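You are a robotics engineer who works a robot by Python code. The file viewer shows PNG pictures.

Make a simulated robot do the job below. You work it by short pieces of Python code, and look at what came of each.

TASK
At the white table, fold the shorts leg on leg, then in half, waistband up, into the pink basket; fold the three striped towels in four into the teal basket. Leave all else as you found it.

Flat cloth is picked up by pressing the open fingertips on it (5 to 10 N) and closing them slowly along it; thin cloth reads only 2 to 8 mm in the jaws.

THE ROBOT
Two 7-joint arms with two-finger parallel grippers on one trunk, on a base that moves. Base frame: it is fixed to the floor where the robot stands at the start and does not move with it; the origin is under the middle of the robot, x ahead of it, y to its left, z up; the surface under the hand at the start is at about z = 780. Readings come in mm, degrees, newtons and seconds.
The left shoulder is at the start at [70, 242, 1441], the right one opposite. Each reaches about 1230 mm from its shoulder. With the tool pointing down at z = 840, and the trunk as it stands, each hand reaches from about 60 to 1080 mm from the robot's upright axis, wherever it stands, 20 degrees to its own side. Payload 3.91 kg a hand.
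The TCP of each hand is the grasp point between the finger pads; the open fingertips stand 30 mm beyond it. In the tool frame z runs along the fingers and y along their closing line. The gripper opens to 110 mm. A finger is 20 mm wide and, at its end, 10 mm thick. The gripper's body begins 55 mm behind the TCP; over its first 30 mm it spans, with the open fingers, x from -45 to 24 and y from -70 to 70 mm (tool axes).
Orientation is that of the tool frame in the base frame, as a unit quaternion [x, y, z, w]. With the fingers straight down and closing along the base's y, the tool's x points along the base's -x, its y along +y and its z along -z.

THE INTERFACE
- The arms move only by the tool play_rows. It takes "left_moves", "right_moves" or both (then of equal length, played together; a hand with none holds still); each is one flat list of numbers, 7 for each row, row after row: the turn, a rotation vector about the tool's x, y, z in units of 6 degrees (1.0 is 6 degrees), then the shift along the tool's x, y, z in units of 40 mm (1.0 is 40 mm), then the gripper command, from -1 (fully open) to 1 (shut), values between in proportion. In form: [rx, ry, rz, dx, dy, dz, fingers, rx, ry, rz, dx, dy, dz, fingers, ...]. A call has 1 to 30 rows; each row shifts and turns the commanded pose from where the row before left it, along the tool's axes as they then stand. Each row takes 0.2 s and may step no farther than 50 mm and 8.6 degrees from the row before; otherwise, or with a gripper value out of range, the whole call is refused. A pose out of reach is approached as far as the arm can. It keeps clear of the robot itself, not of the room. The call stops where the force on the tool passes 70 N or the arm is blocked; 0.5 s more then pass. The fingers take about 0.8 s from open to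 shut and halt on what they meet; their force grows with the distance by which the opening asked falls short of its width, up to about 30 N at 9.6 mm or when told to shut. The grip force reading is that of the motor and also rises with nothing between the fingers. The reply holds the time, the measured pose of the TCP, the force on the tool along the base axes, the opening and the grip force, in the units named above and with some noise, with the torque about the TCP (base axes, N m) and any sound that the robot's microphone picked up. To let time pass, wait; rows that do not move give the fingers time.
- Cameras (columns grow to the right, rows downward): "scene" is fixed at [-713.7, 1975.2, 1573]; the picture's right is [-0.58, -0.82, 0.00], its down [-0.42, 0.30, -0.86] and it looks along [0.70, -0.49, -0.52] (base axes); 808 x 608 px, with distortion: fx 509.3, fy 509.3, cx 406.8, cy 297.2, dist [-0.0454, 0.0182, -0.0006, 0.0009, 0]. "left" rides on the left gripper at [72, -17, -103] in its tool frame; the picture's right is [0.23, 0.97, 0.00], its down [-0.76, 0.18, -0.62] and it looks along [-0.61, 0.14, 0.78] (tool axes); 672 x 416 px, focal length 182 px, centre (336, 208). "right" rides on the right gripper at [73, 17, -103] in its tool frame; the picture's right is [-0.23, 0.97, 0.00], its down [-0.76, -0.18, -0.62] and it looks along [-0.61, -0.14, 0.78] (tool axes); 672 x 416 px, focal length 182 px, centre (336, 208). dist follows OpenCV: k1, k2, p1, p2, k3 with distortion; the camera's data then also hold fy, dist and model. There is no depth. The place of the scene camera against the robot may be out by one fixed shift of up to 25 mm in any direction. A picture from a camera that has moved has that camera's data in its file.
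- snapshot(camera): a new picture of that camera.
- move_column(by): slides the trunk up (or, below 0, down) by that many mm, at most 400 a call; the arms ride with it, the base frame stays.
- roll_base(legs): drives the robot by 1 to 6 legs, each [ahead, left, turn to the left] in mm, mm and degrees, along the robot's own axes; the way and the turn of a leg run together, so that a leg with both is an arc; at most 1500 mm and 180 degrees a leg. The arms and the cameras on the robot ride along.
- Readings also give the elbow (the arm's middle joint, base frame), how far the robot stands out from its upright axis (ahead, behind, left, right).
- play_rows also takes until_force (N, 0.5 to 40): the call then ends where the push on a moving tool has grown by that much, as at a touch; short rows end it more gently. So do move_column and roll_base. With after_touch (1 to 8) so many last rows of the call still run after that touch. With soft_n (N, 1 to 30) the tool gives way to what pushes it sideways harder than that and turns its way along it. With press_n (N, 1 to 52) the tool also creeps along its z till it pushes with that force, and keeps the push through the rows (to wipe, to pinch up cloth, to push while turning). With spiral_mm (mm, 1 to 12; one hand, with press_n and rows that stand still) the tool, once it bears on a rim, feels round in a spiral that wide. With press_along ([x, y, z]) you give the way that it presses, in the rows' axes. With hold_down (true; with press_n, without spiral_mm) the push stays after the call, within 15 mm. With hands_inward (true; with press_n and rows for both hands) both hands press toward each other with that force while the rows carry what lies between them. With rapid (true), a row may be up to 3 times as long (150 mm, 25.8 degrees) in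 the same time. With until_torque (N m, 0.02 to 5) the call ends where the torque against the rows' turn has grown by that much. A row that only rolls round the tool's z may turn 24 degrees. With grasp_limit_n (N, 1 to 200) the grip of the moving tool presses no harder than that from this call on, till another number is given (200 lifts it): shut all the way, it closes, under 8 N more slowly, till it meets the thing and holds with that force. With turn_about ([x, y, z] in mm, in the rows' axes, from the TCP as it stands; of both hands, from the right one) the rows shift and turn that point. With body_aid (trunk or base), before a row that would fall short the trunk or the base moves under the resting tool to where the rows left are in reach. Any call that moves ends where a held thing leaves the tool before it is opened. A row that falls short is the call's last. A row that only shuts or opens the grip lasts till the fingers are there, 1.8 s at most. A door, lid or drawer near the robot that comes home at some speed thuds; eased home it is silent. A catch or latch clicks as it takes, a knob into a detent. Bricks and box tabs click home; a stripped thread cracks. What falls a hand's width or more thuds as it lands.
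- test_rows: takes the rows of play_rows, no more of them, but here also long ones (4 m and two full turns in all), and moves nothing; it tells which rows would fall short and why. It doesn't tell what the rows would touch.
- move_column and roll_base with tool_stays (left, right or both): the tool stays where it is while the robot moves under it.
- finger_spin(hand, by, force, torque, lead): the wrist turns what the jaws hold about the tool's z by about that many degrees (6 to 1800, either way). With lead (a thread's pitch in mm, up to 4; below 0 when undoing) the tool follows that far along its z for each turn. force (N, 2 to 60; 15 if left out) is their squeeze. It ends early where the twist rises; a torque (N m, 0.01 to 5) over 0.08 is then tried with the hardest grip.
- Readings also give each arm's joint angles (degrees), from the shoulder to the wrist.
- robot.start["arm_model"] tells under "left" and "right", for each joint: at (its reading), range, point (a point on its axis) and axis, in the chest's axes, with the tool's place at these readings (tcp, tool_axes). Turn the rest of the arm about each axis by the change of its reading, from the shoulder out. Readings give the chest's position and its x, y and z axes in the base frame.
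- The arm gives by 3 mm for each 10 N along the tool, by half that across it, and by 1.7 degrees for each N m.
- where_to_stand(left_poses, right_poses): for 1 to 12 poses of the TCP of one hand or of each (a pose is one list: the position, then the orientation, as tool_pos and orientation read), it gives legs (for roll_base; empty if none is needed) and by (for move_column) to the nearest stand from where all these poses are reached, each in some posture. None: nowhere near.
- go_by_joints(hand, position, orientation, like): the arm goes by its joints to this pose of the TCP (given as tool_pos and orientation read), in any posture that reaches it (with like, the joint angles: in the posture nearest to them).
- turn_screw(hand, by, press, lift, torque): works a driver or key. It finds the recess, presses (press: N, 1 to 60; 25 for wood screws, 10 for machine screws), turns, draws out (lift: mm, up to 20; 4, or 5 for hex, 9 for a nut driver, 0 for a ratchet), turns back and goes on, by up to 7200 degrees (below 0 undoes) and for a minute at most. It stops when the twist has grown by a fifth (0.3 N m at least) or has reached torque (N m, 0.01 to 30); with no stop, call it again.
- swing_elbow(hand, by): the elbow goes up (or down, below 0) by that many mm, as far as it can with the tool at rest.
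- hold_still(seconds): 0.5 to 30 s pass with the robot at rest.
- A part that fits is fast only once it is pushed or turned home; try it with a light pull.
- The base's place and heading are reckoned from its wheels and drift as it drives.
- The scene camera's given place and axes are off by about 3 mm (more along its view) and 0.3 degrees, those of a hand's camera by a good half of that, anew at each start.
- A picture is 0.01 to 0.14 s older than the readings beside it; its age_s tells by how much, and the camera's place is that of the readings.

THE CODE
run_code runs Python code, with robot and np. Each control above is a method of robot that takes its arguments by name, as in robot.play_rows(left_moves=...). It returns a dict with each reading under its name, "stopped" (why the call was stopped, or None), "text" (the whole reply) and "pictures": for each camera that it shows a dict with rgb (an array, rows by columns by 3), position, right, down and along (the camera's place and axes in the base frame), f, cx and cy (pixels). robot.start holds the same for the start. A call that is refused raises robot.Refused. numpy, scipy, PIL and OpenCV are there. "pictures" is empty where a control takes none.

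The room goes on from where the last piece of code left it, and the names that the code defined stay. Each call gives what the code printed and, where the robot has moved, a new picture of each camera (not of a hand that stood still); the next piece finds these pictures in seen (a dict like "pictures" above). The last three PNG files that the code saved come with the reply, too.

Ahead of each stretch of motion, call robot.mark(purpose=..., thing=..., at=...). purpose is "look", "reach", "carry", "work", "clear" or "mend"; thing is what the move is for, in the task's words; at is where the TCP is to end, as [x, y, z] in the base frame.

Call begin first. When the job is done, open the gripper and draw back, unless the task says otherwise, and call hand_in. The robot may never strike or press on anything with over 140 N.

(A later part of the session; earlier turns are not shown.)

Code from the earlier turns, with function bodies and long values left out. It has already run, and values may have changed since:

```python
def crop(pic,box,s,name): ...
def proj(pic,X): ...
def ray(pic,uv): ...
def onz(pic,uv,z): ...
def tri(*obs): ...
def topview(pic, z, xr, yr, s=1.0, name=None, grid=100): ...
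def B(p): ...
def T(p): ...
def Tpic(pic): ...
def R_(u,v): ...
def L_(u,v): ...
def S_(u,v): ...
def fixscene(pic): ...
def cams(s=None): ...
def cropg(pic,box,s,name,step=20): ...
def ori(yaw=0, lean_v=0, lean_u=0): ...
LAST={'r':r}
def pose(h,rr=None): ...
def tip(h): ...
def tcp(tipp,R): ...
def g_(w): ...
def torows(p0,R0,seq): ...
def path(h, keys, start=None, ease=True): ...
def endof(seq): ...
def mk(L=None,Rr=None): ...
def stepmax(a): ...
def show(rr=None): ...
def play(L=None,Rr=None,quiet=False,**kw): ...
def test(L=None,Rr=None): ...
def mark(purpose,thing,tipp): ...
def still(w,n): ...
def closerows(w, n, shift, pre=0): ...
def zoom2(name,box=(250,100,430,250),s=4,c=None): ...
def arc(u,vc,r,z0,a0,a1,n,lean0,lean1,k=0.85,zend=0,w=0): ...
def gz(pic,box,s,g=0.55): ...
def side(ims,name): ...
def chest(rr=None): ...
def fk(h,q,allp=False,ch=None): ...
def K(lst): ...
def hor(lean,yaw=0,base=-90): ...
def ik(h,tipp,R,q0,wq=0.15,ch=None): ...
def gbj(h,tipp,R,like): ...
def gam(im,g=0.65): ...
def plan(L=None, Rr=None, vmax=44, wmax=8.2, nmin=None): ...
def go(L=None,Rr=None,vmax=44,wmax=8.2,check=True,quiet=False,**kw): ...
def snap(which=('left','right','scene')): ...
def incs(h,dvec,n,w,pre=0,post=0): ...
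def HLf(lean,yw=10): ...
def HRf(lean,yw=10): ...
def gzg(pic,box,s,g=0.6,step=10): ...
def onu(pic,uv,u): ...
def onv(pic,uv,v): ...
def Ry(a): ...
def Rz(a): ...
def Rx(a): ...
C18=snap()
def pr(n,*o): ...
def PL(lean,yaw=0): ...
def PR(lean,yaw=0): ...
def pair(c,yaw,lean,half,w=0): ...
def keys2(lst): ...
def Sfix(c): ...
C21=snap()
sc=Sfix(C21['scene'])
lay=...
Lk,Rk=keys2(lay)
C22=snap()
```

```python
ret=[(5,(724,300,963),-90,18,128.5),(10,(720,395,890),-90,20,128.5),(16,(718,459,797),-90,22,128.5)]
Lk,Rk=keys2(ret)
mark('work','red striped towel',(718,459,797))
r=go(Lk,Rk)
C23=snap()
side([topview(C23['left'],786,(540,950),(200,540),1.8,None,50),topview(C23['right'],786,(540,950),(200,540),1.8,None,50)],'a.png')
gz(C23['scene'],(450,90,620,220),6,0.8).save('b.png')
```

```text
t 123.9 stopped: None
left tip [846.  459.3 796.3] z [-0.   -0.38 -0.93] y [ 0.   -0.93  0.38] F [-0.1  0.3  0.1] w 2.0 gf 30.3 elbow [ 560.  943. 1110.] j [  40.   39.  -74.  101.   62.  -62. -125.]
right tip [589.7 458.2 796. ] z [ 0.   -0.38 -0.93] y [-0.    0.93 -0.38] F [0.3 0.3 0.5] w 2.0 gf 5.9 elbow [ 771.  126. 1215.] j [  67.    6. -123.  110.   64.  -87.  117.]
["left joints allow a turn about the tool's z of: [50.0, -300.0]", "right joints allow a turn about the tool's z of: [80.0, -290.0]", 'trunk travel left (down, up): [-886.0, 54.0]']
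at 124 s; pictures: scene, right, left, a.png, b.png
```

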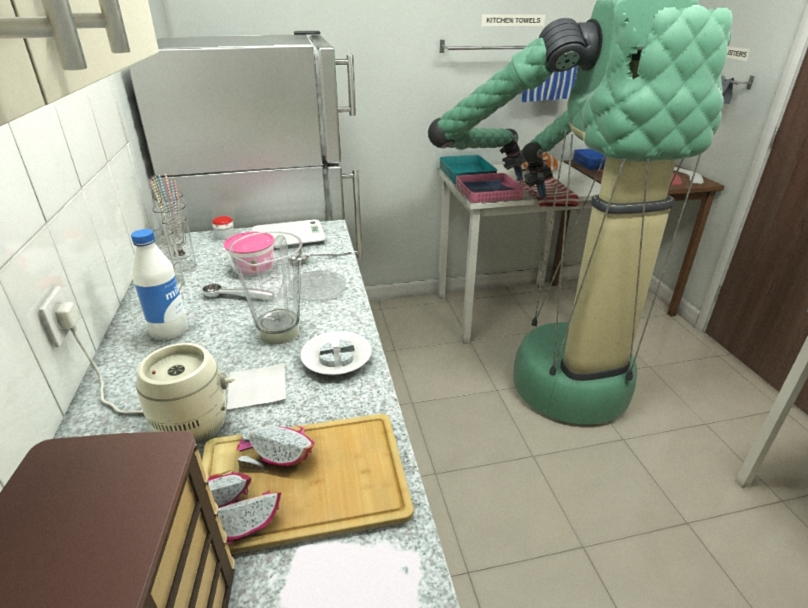

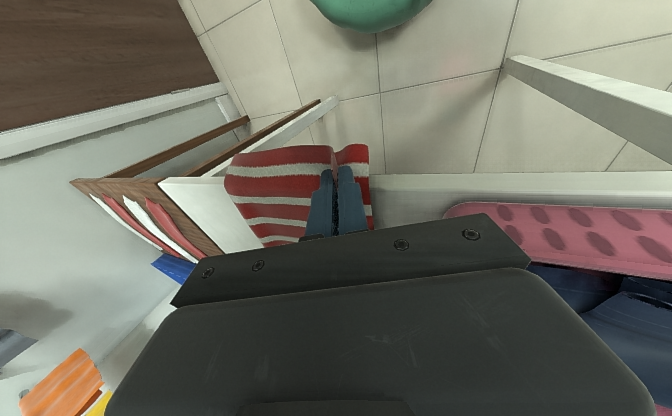

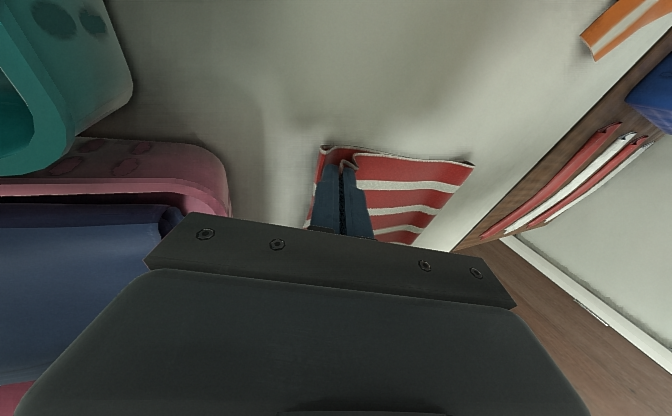

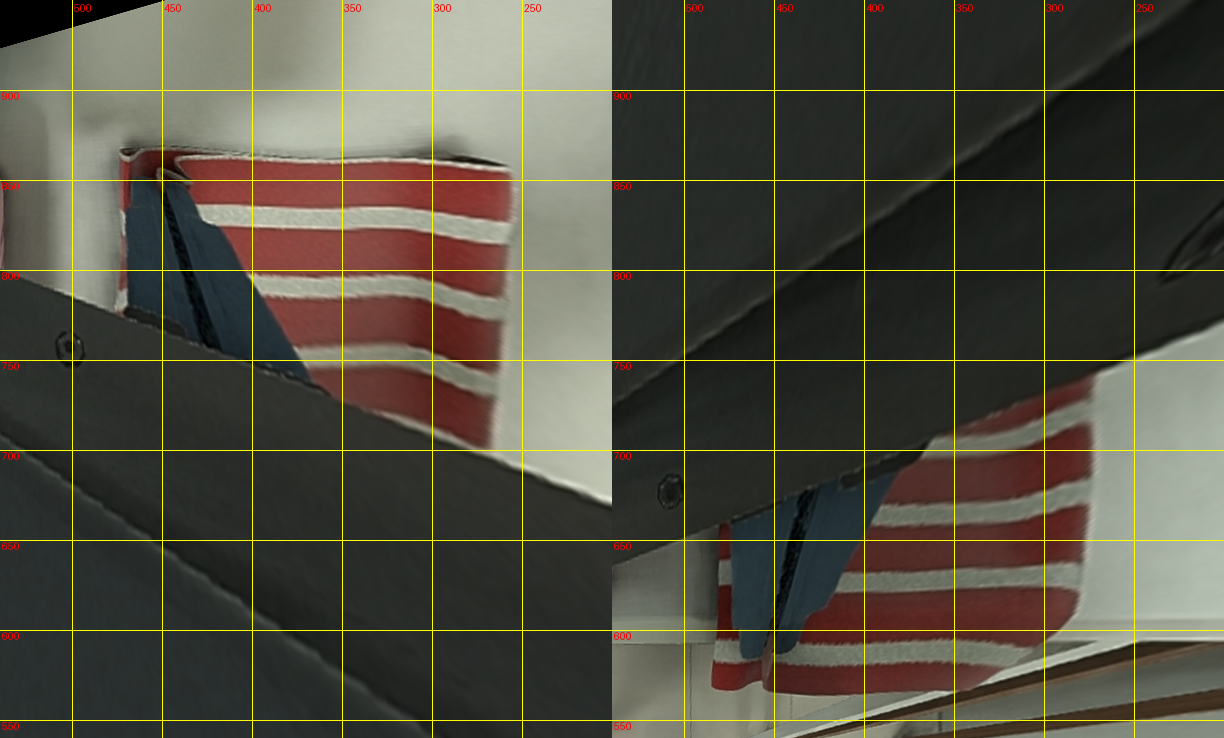

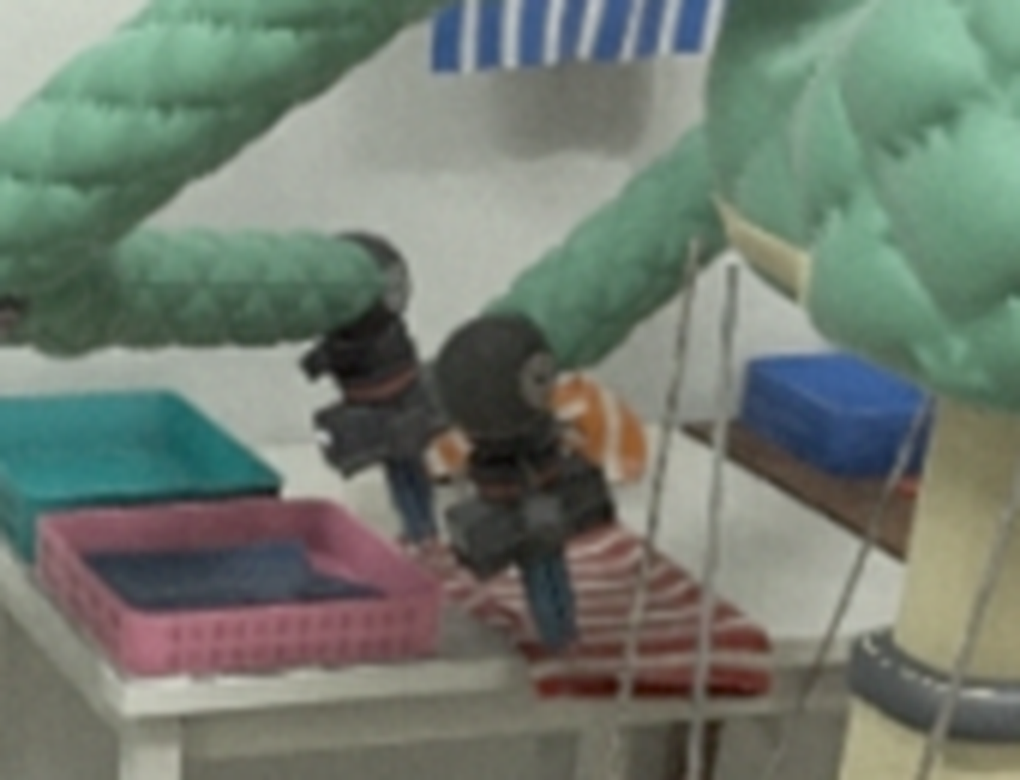

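```python
def edge_keys(ve,uL,uR,vL,vR):
    Lk=[(2,(uL,ve+1,798),PL(22,-90),24),(6,(uL-3,ve+18,830),PL(22,-90),34),(14,(750,ve+15,875),PL(40,-48),50),(21,(590,vL+5,845),PL(68,-5),66),(27,(555,vL-8,768),PL(100,10),70)]
    Rk=[(2,(uR,ve+1,798),PR(22,-90),24),(6,(uR-3,ve+18,830),PR(22,-90),34),(14,(572,vR+60,850),PR(28,-35),50),(21,(548,vR,815),PR(68,2),66),(27,(555,vR-8,768),PR(100,10),70)]
    return Lk,Rk
Lk,Rk=edge_keys(459,846,590,457,295)
La,Ra=plan(Lk,Rk);print(len(La));test(La[1::2],Ra[1::2])
mark('reach','red striped towel',(600,376,768))
r=go(Lk,Rk,check=True)
C24=snap()
side([gzg(C24['left'],(260,70,400,240),6,0.8),gzg(C24['right'],(270,70,410,240),6,0.8)],'a.png')
gzg(C24['scene'],(500,150,610,220),10,0.8).save('b.png')
```

```text
28
left_moves 14 rows; max step 58.2 mm 14.2 deg
right_moves 14 rows; max step 40.9 mm 15.1 deg
every row is in reach
t 134.9 stopped: None
left tip [555.3 450.9 766.7] z [0.97 0.17 0.18] y [-0.17 -0.03  0.98] F [-1.2  0.7 -0.1] w 69.4 gf 0.1 elbow [ 46. 745. 962.] j [ -28.   16.  -43.   97. -124.  -65.   32.]
right tip [555.3 287.  768.8] z [0.97 0.17 0.17] y [ 0.17  0.03 -0.99] F [ 0.2 -0.8  1. ] w 69.7 gf 0.0 elbow [ 296. -171.  999.] j [   1.   39.  -84.  101. -101.  -81.   30.]
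["left joints allow a turn about the tool's z of: [40.0, -150.0]", "right joints allow a turn about the tool's z of: [140.0, -240.0]", 'trunk travel left (down, up): [-886.0, 54.0]']
at 135 s; pictures: scene, right, left, a.png, b.png
```

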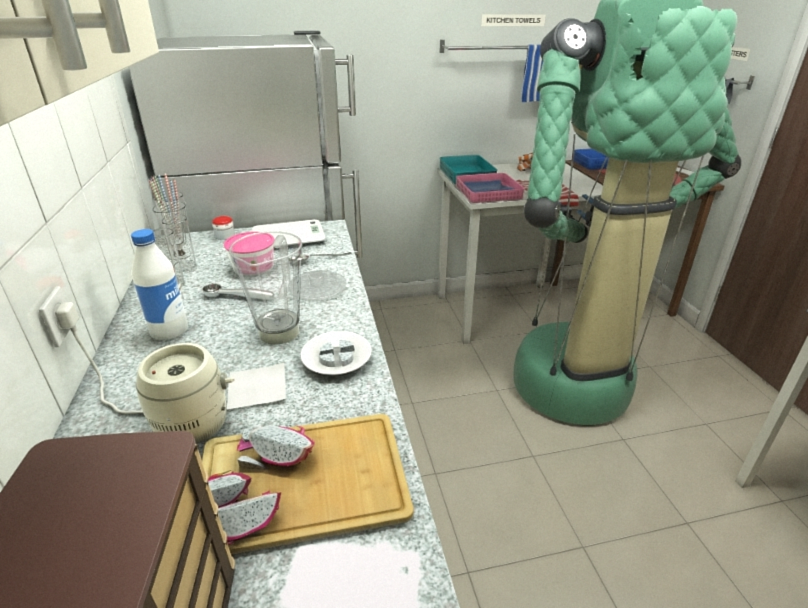

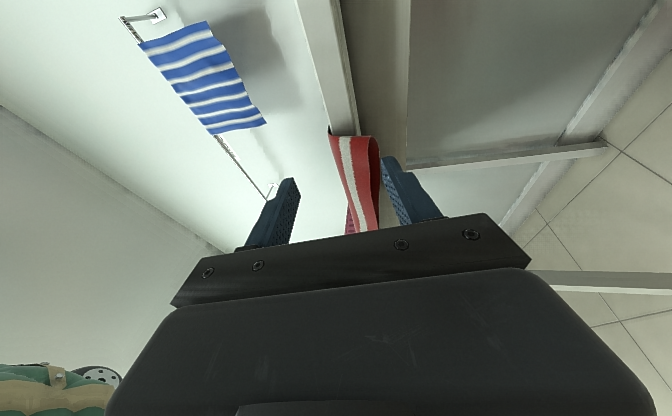

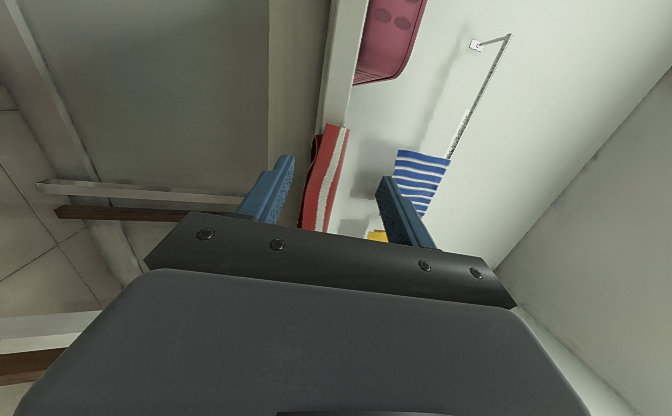

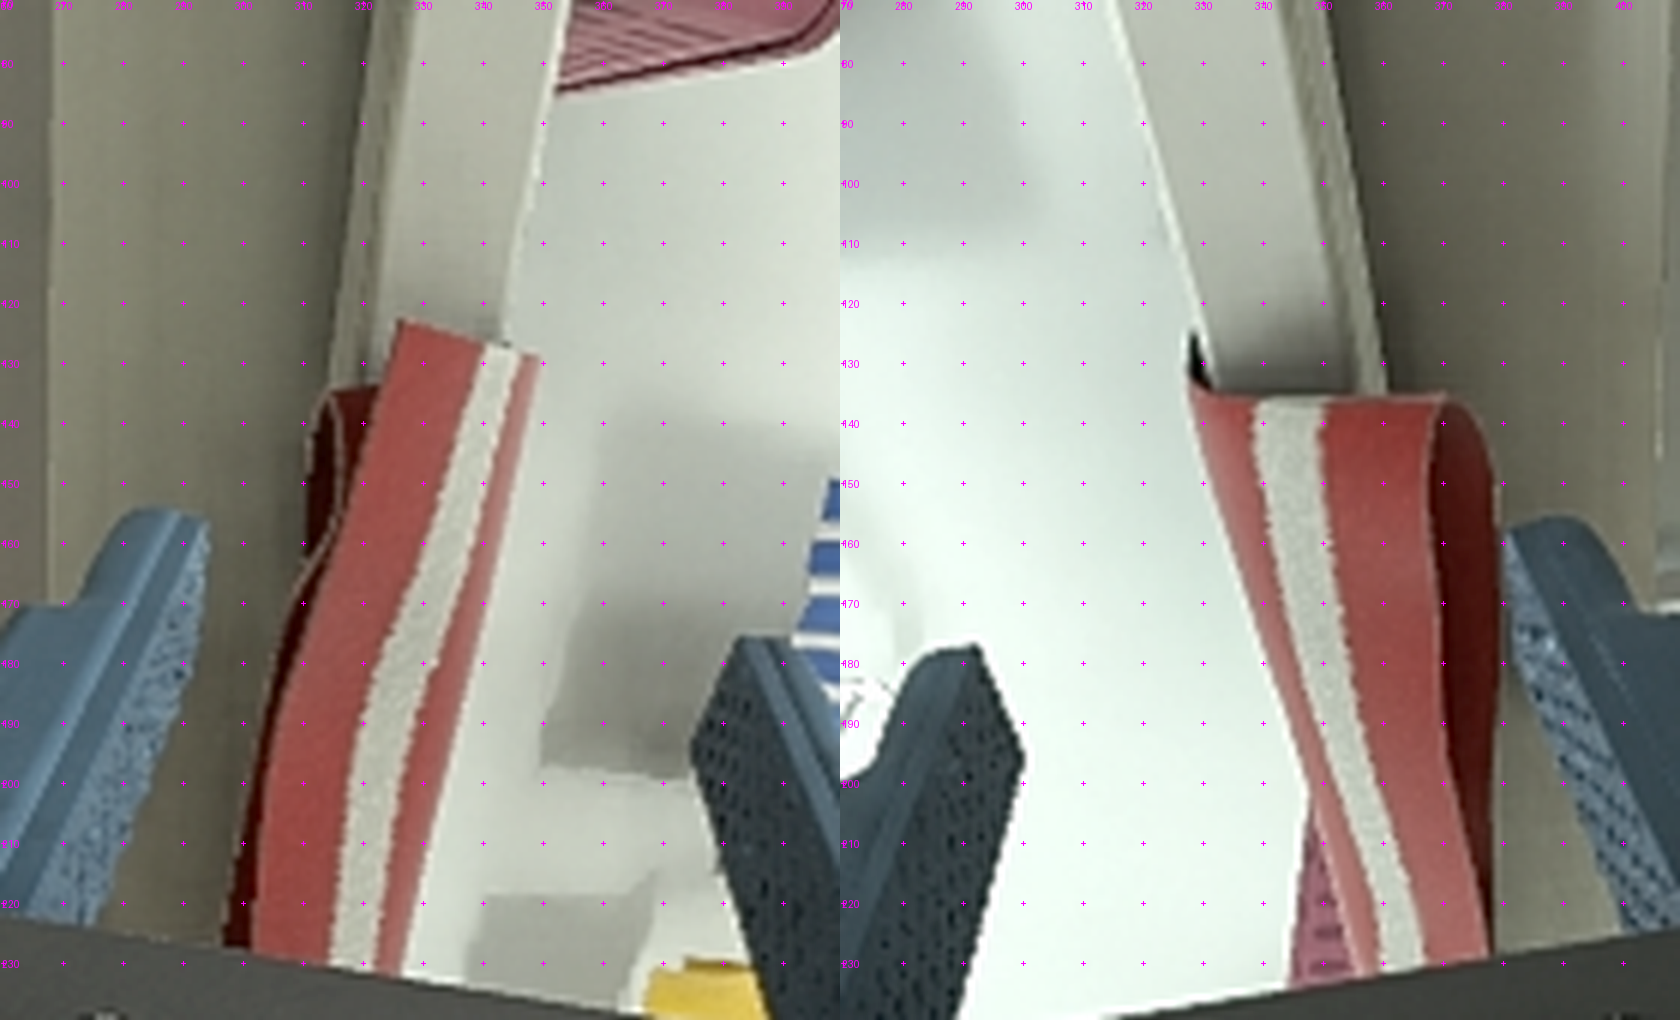

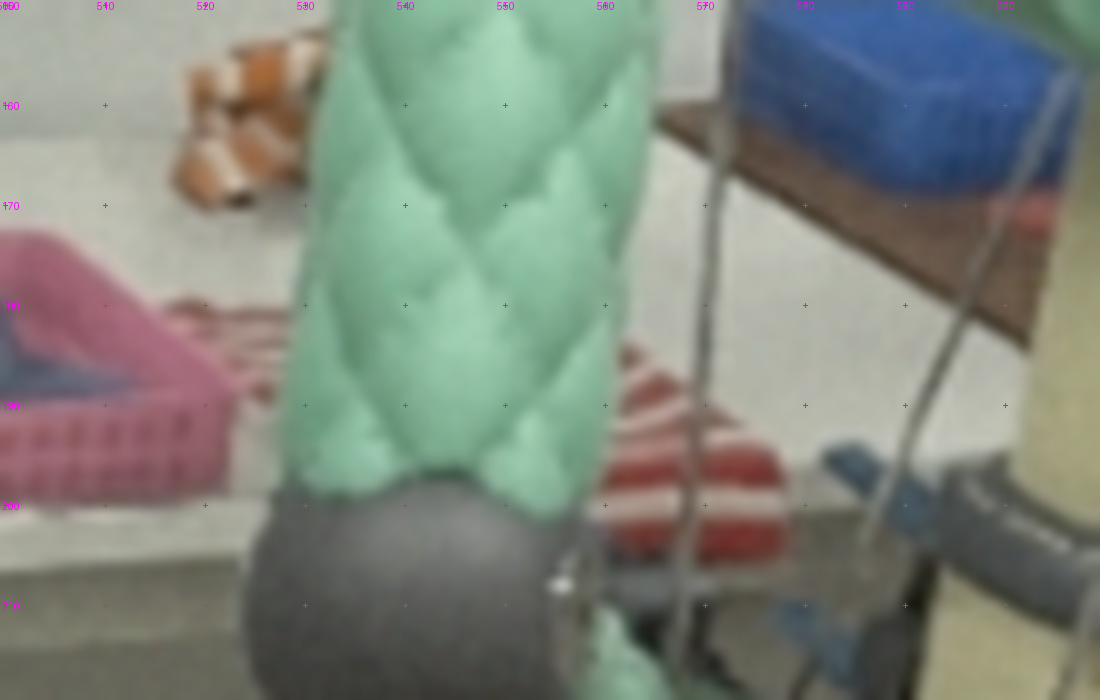

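```python
def oncyl(pic,uv,rad):
    d=ray(pic,uv);o=pic['position'];a=d[0]**2+d[2]**2;b=2*((o[0]-611)*d[0]+(o[2]-781)*d[2]);c=(o[0]-611)**2+(o[2]-781)**2-rad**2
    D_=b*b-4*a*c
    if D_<0: t=-b/2/a;return 'miss',(o+d*t).round()
    return (o+d*(-b-np.sqrt(D_))/2/a).round(),(o+d*(-b+np.sqrt(D_))/2/a).round()
for n,h,uv in [('bot corner','left',(314.5,134.5)),('bot low','left',(310.5,155)),('bot mid','left',(299,210)),('top corner','left',(326,123)),('top','left',(316,155)),('loop end','right',(370,135)),('low','right',(379,165)),('top edge','right',(367.5,160))]:
    print(n,oncyl(C24[h],uv,40),onu(C24[h],uv,598).round())
print('edge top/bottom',onu(C24['left'],(349,95),611).round(1),onu(C24['left'],(325.5,95),611).round(1),'apron top',onz(C24['left'],(318.5,95),755.5).round(1),onz(C24['right'],(355.5,100),755.5).round(1))
```

```text
bot corner (array([587., 477., 749.]), array([642., 469., 756.])) [598. 475. 750.]
bot low (array([589., 458., 748.]), array([641., 445., 754.])) [598. 455. 749.]
bot mid (array([597., 392., 744.]), array([632., 371., 747.])) [598. 391. 744.]
top corner (array([580., 488., 756.]), array([649., 483., 769.])) [598. 487. 759.]
top (array([583., 460., 752.]), array([646., 445., 762.])) [598. 456. 754.]
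loop end ('miss', array([614., 286., 741.])) [598. 277. 740.]
low ('miss', array([613., 322., 735.])) [598. 311. 735.]
top edge (array([594., 300., 745.]), array([635., 330., 749.])) [598. 303. 745.]
edge top/bottom [611.  513.4 779.4] [611.  508.9 757.3] apron top [648.  509.  755.5] [665.1 269.5 755.5]
at 135 s; pictures: none, as the robot has not moved
```

```python
Lk=[(5,(602,459,770),PL(100,10),70),(8,(600,459,775),PL(98,10),50),(11,(595,458,780),PL(94,10),22),(13,(592,458,783),PL(92,10),0),(15,(592,458,783),PL(92,10),0)]
Rk=[(2,(572,290,764),PR(100,10),80),(5,(608,295,764),PR(100,10),80),(8,(599,293,772),PR(98,10),50),(11,(590,292,780),PR(94,10),22),(13,(586,292,783),PR(92,10),0),(15,(586,292,783),PR(92,10),0)]
mark('reach','red striped towel',(590,375,783))
r=go(Lk,Rk)
C25=snap()
side([gzg(C25['left'],(280,90,400,220),7,0.8),gzg(C25['right'],(270,90,390,220),7,0.8)],'a.png')
side([topview(C18['left'],830,(850,1180),(540,820),2.2,None,50),topview(C18['right'],830,(850,1180),(540,820),2.2,None,50),topview(C21['left'],830,(850,1180),(540,820),2.2,None,50)],'b.png')
```

```text
t 137.9 stopped: None
left tip [592.  458.3 783.2] z [0.98 0.17 0.04] y [-0.03 -0.01  1.  ] F [-1.3  0.   0.1] w 4.4 gf 7.4 elbow [ 34. 735. 965.] j [ -29.   14.  -39.  103. -114.  -55.   24.]
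right tip [586.  292.2 783.4] z [0.98 0.17 0.04] y [ 0.04  0.01 -1.  ] F [ 0.5 -0.4  0.9] w 3.1 gf 5.0 elbow [ 305. -183. 1009.] j [  2.  41. -83. 107. -92. -75.  25.]
["left joints allow a turn about the tool's z of: [50.0, -150.0]", "right joints allow a turn about the tool's z of: [140.0, -190.0]", 'trunk travel left (down, up): [-886.0, 54.0]']
at 138 s; pictures: scene, right, left, a.png, b.png
```

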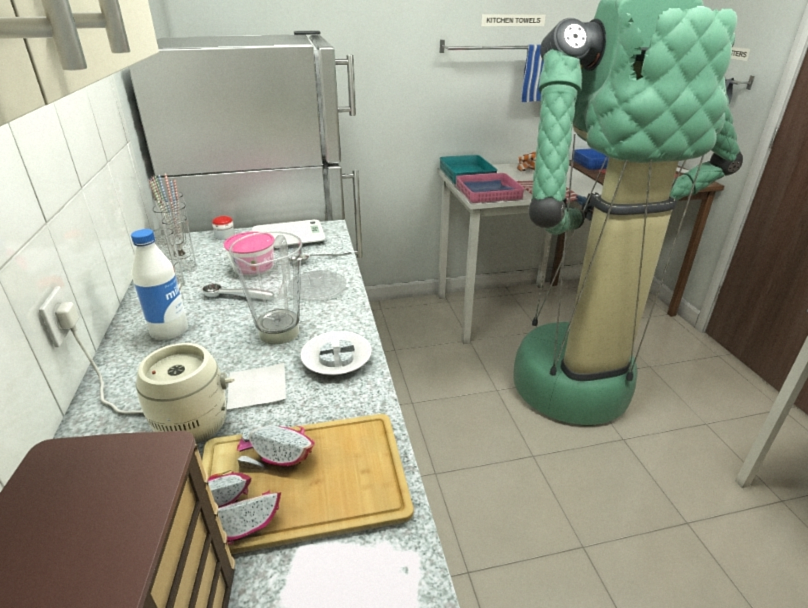

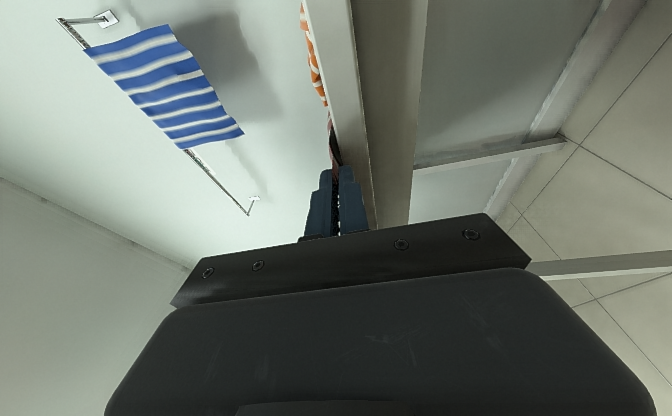

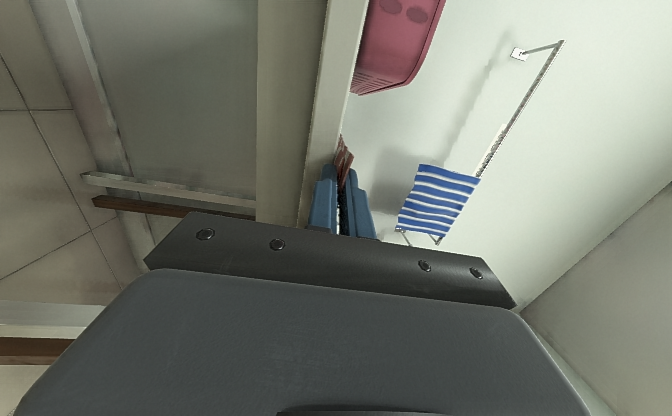

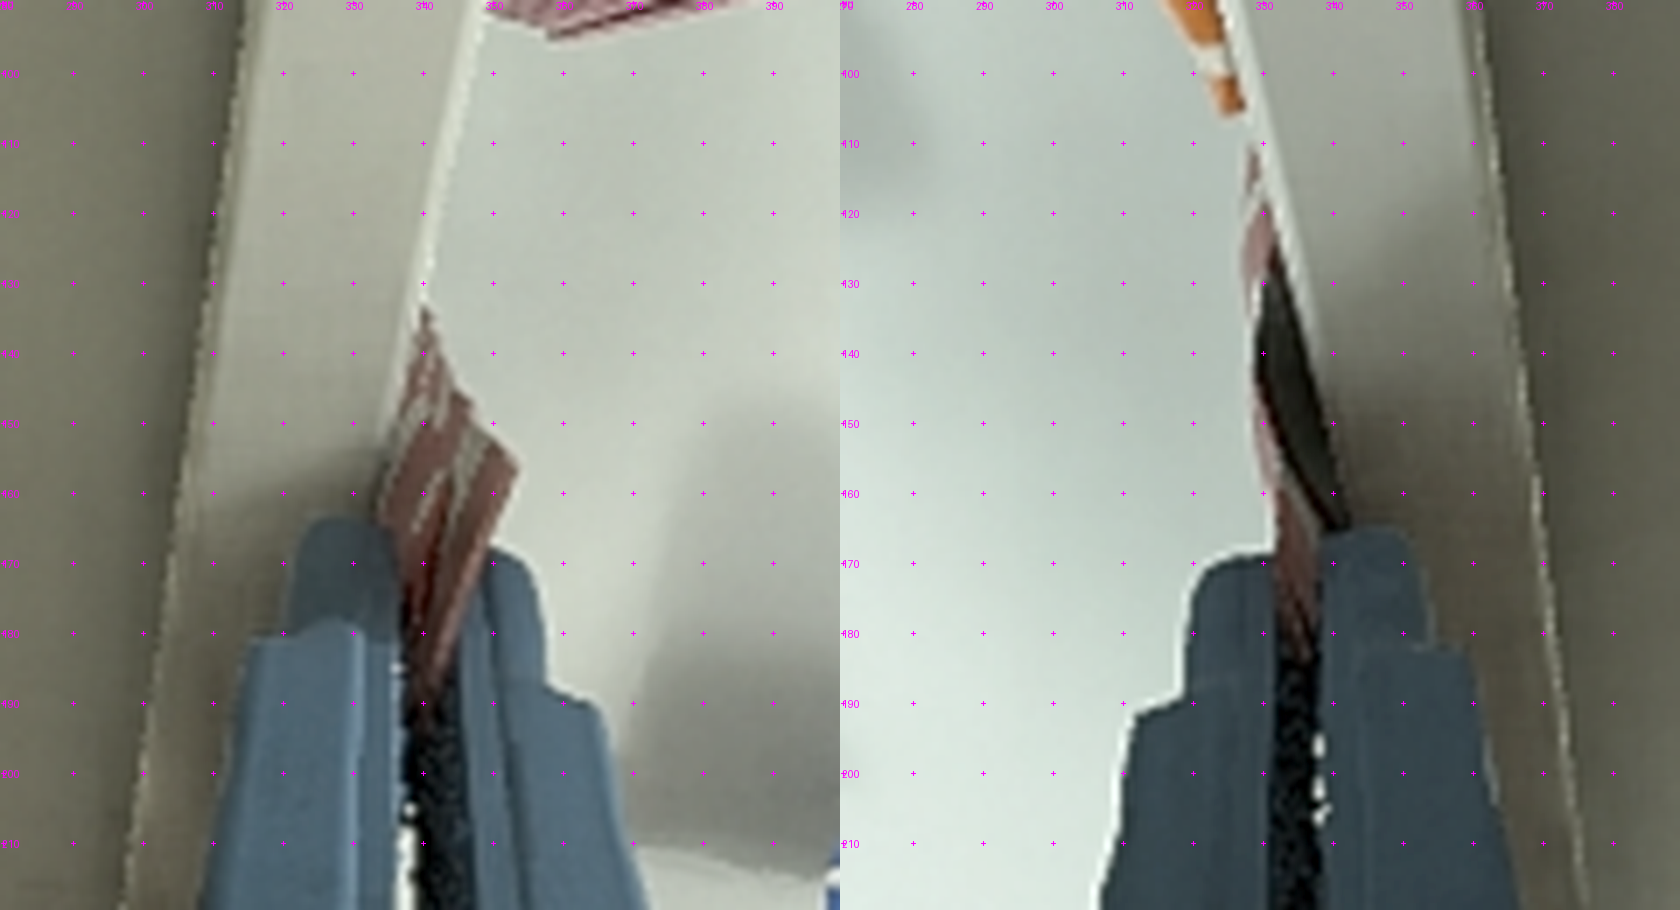

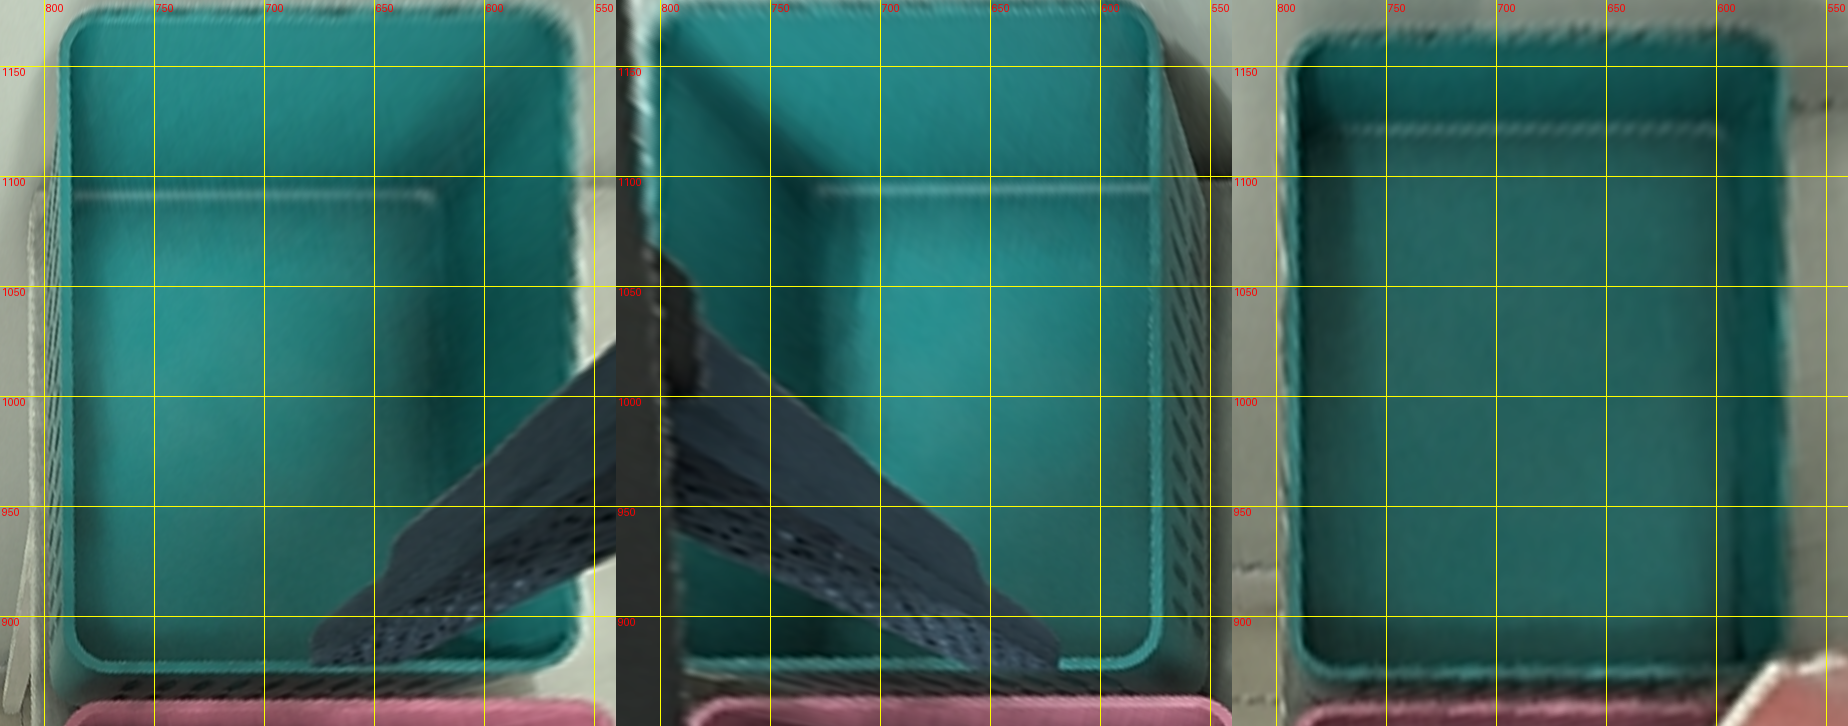

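```python
def grab_pair():
    (pl,Rl),(pr_,Rr_)=(tip('left'),pose('left')[1]),(tip('right'),pose('right')[1])
    c0=(pl+pr_)/2;return dict(dl=pl-c0,Rl=Rl,Rr=Rr_)
def rigid(G,lst):
    # (t, centre, yaw, pitch, w)
    Lk=[];Rk=[]
    for t,c,yaw,pit,w in lst:
        Q=Rz(yaw)*Ry(pit);d=Q.apply(G['dl']);c=np.array(c,float)
        Lk.append((t,c+d,Q*G['Rl'],w));Rk.append((t,c-d,Q*G['Rr'],w))
    return Lk,Rk
G=grab_pair()
into=[(4,(598,380,845),0,22,0),(10,(650,405,985),-12,55,0),(16,(770,440,1082),-50,68,0),(22,(930,495,1090),-86,68,0),(26,(1000,580,1090),-90,68,0),(32,(1002,735,1074),-90,68,0)]
Lk,Rk=rigid(G,into);La,Ra=plan(Lk,Rk);print(len(La));test(La[1::2],Ra[1::2])
for h,ks_ in (('left',Lk),('right',Rk)):
    q=LAST['r'][h+'_joint angles']
    for _,p,R,w in ks_:
        q,e=ik(h,p,R,q);pj=fk(h,q,True)[2];print(h,q.round(),round(e,1),pj[3].round(),pj[5].round(),(p+R.apply([92,0,-133])).round())
```

```text
32
left_moves 16 rows; max step 73.0 mm 13.4 deg
right_moves 16 rows; max step 65.3 mm 13.4 deg
right hand would fall short: row 12, 13, 14, 15, 16 (row 12: the arm would meet the other arm; short by 23.0 mm and 1.0 degrees; another posture of the arm reaches the last pose; with body_aid the robot looks for a place from which the rows are in reach)
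left [-30.  16. -39. 121. -74. -53. -17.] 0.1 [ 18. 747. 972.] [397. 425. 918.] [463. 530. 895.]
left [-14.  12. -31. 140. -19. -91. -72.] 0.1 [167. 718. 916.] [ 533.  475. 1155.] [ 597.  570. 1100.]
left [  15.   10.  -19.  128.   19. -111. -108.] 0.2 [429. 716. 935.] [ 748.  536. 1277.] [ 848.  581. 1214.]
left [  32.   10.  -15.  100.   39. -107. -146.] 0.2 [ 572.  716. 1009.] [ 968.  585. 1285.] [1076.  564. 1222.]
left [  38.   13.  -12.   88.   42. -105. -157.] 0.1 [ 611.  747. 1048.] [1044.  667. 1285.] [1150.  638. 1222.]
left [  37.   21.   -6.   83.   47. -105. -167.] 0.0 [ 591.  823. 1062.] [1047.  822. 1269.] [1152.  793. 1206.]
right [  4.  46. -80. 125. -61. -69.   8.] 0.1 [ 315. -221. 1041.] [391. 259. 919.] [487. 183. 884.]
right [ 18.  38. -69. 143.  -6. -99.  -7.] 1.2 [ 425. -160. 1019.] [ 495.  315. 1159.] [ 538.  228. 1078.]
right [  65.   26.  -90.  133.   46. -114.   59.] 0.9 [ 729.  -56. 1235.] [ 620.  430. 1282.] [ 588.  351. 1189.]
right [  74.   12.  -90.  103.   62. -114.   84.] 0.2 [ 786.   76. 1296.] [ 803.  576. 1290.] [ 730.  531. 1197.]
right [  75.    1.  -89.   84.   62. -112.   80.] 0.1 [ 792.  177. 1306.] [ 879.  670. 1290.] [ 803.  629. 1197.]
right [  74.  -17.  -90.   61.   60. -109.   76.] 0.3 [ 754.  342. 1309.] [ 881.  825. 1274.] [ 805.  784. 1181.]
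at 138 s; pictures: scene
```

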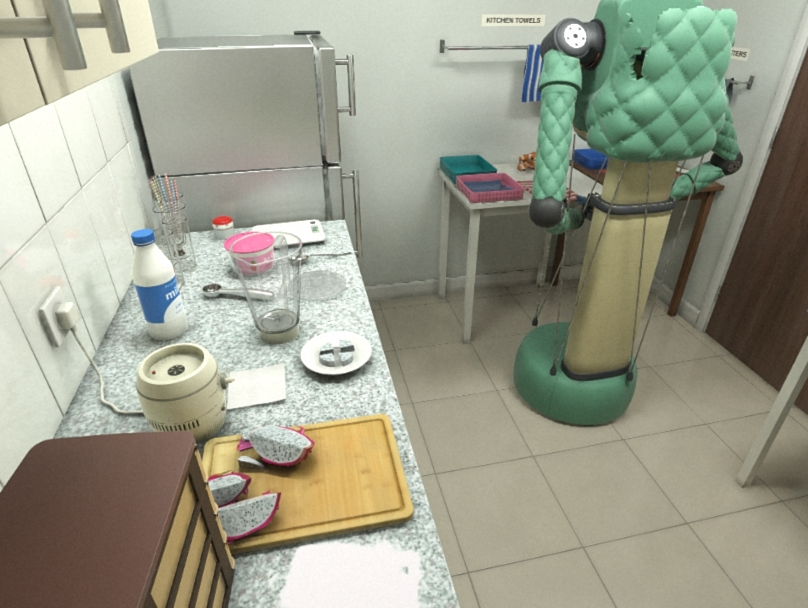

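```python
Lk,Rk=rigid(G,into[:3])
mark('carry','red striped towel',(770,440,1082))
r=go(Lk,Rk)
ez=T(r['left_elbow'])[2]
if ez<1260:
    r=robot.swing_elbow(hand='left',by=float(1300-ez));LAST['r']=r;show()
rest=[(6,(930,495,1090),-86,68,0),(10,(1000,580,1090),-90,68,0),(16,(1002,735,1074),-90,68,0),(19,(1002,715,1045),-90,68,0),(25,(1002,590,918),-90,72,0),(29,(1002,660,880),-90,72,0),(33,(1002,716,800),-90,70,0)]
Lk,Rk=rigid(G,rest);La,Ra=plan(Lk,Rk);print(len(La));test(La[::2],Ra[::2])
C26=snap();gz(C26['scene'],(400,0,620,220),5,0.8).save('a.png')
```

```text
t 144.4 stopped: None
left tip [ 835.3  492.8 1077.9] z [ 0.39 -0.19 -0.9 ] y [ 0.58 -0.71  0.41] F [-0.3 -0.  -0.4] w 4.4 gf 7.0 elbow [434. 731. 936.] j [  14.   12.  -21.  130.   20. -111. -106.]
right tip [ 707.1  389.3 1083.9] z [ 0.39 -0.2  -0.9 ] y [-0.57  0.71 -0.41] F [ 0.2 -0.2  0.2] w 3.1 gf 5.5 elbow [ 749.  -46. 1247.] j [  68.   25.  -92.  135.   48. -115.   64.]
["left joints allow a turn about the tool's z of: [110.0, -300.0]", "right joints allow a turn about the tool's z of: [110.0, -270.0]", 'trunk travel left (down, up): [-886.0, 54.0]']
t 148.0 stopped: None
left tip [ 835.1  493.2 1078.3] z [ 0.39 -0.2  -0.9 ] y [ 0.58 -0.7   0.41] F [-0.6  0.2 -0.2] w 4.4 gf 6.4 elbow [ 615. 1020. 1296.] j [ 67.  49. -86. 131.  48. -75. -55.]
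right tip [ 707.   390.2 1083.9] z [ 0.39 -0.2  -0.9 ] y [-0.57  0.71 -0.41] F [ 0.4 -0.4  0.9] w 3.1 gf 5.2 elbow [ 749.  -46. 1247.] j [  68.   25.  -92.  135.   48. -115.   64.]
['trunk travel left (down, up): [-886.0, 54.0]']
33
left_moves 17 rows; max step 79.8 mm 15.8 deg
right_moves 17 rows; max step 78.5 mm 15.6 deg
every row is in reach
at 148 s; pictures: scene, right, left, a.png
```

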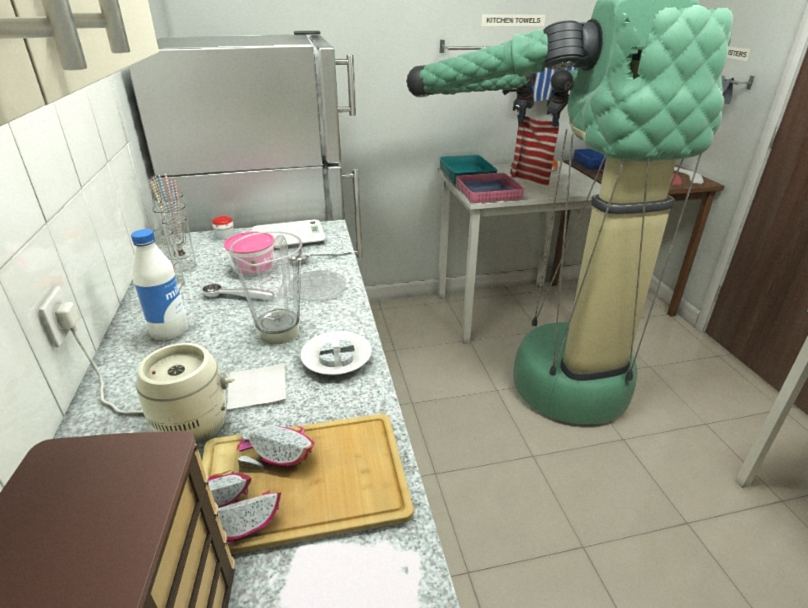

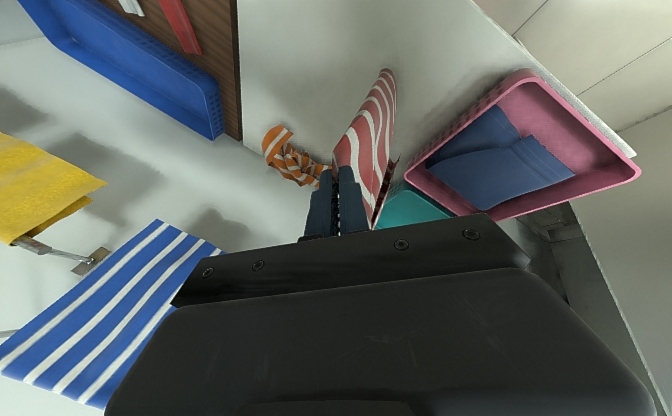

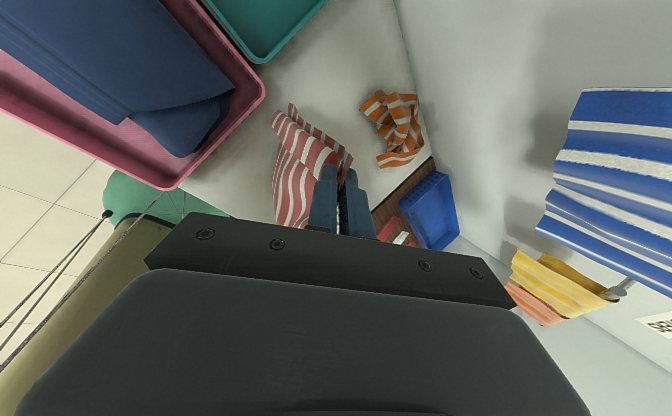

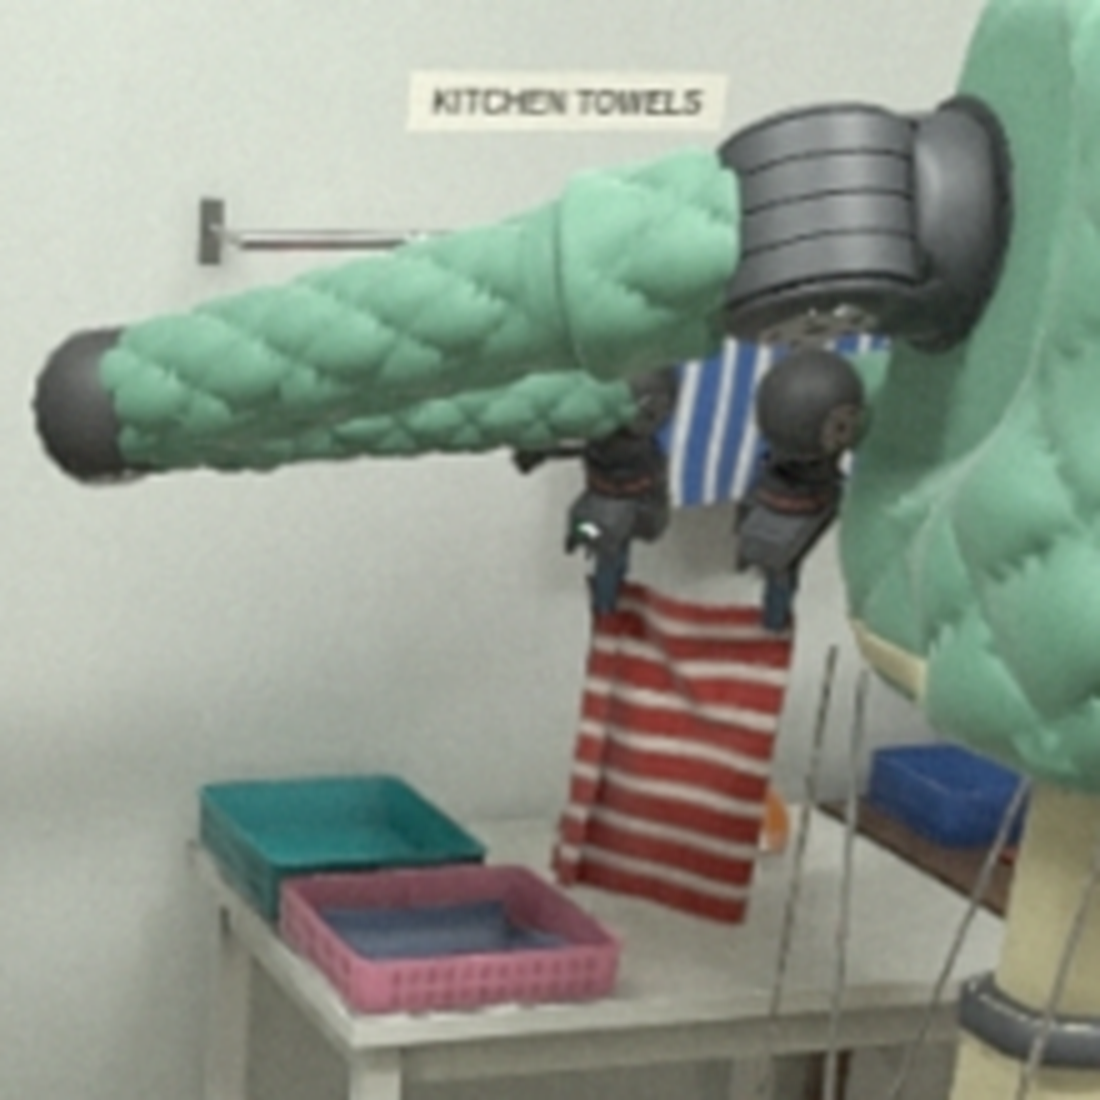

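```python
G['dl']=G['dl']*(170/166)
Lk,Rk=rigid(G,[(7,(930,495,1090),-86,68,0),(11,(1000,580,1090),-90,68,0),(18,(1002,728,1076),-90,68,0)])
mark('carry','red striped towel',(1002,728,1076))
r=go(Lk,Rk)
C27=snap()
side([topview(C27['left'],800,(840,1180),(540,820),2.2,None,50),topview(C27['right'],800,(840,1180),(540,820),2.2,None,50)],'a.png')
gz(C27['scene'],(400,20,600,210),5,0.8).save('b.png')
```

```text
t 153.2 stopped: None
left tip [1086.7  726.  1072.4] z [ 0.17 -0.4  -0.9 ] y [-0.   -0.91  0.41] F [-1.3  0.5 -0.6] w 4.4 gf 7.0 elbow [ 599. 1046. 1338.] j [  72.   53.  -81.   88.   95.  -63. -150.]
right tip [ 916.7  727.5 1077.5] z [ 0.17 -0.41 -0.9 ] y [ 0.01  0.91 -0.41] F [ 1.2 -0.3  0.5] w 3.1 gf 5.6 elbow [ 786.  328. 1397.] j [  86.  -15. -103.   68.   78. -100.   84.]
["left joints allow a turn about the tool's z of: [20.0, -320.0]", "right joints allow a turn about the tool's z of: [90.0, -250.0]", 'trunk travel left (down, up): [-886.0, 54.0]']
at 153 s; pictures: scene, right, left, a.png, b.png
```

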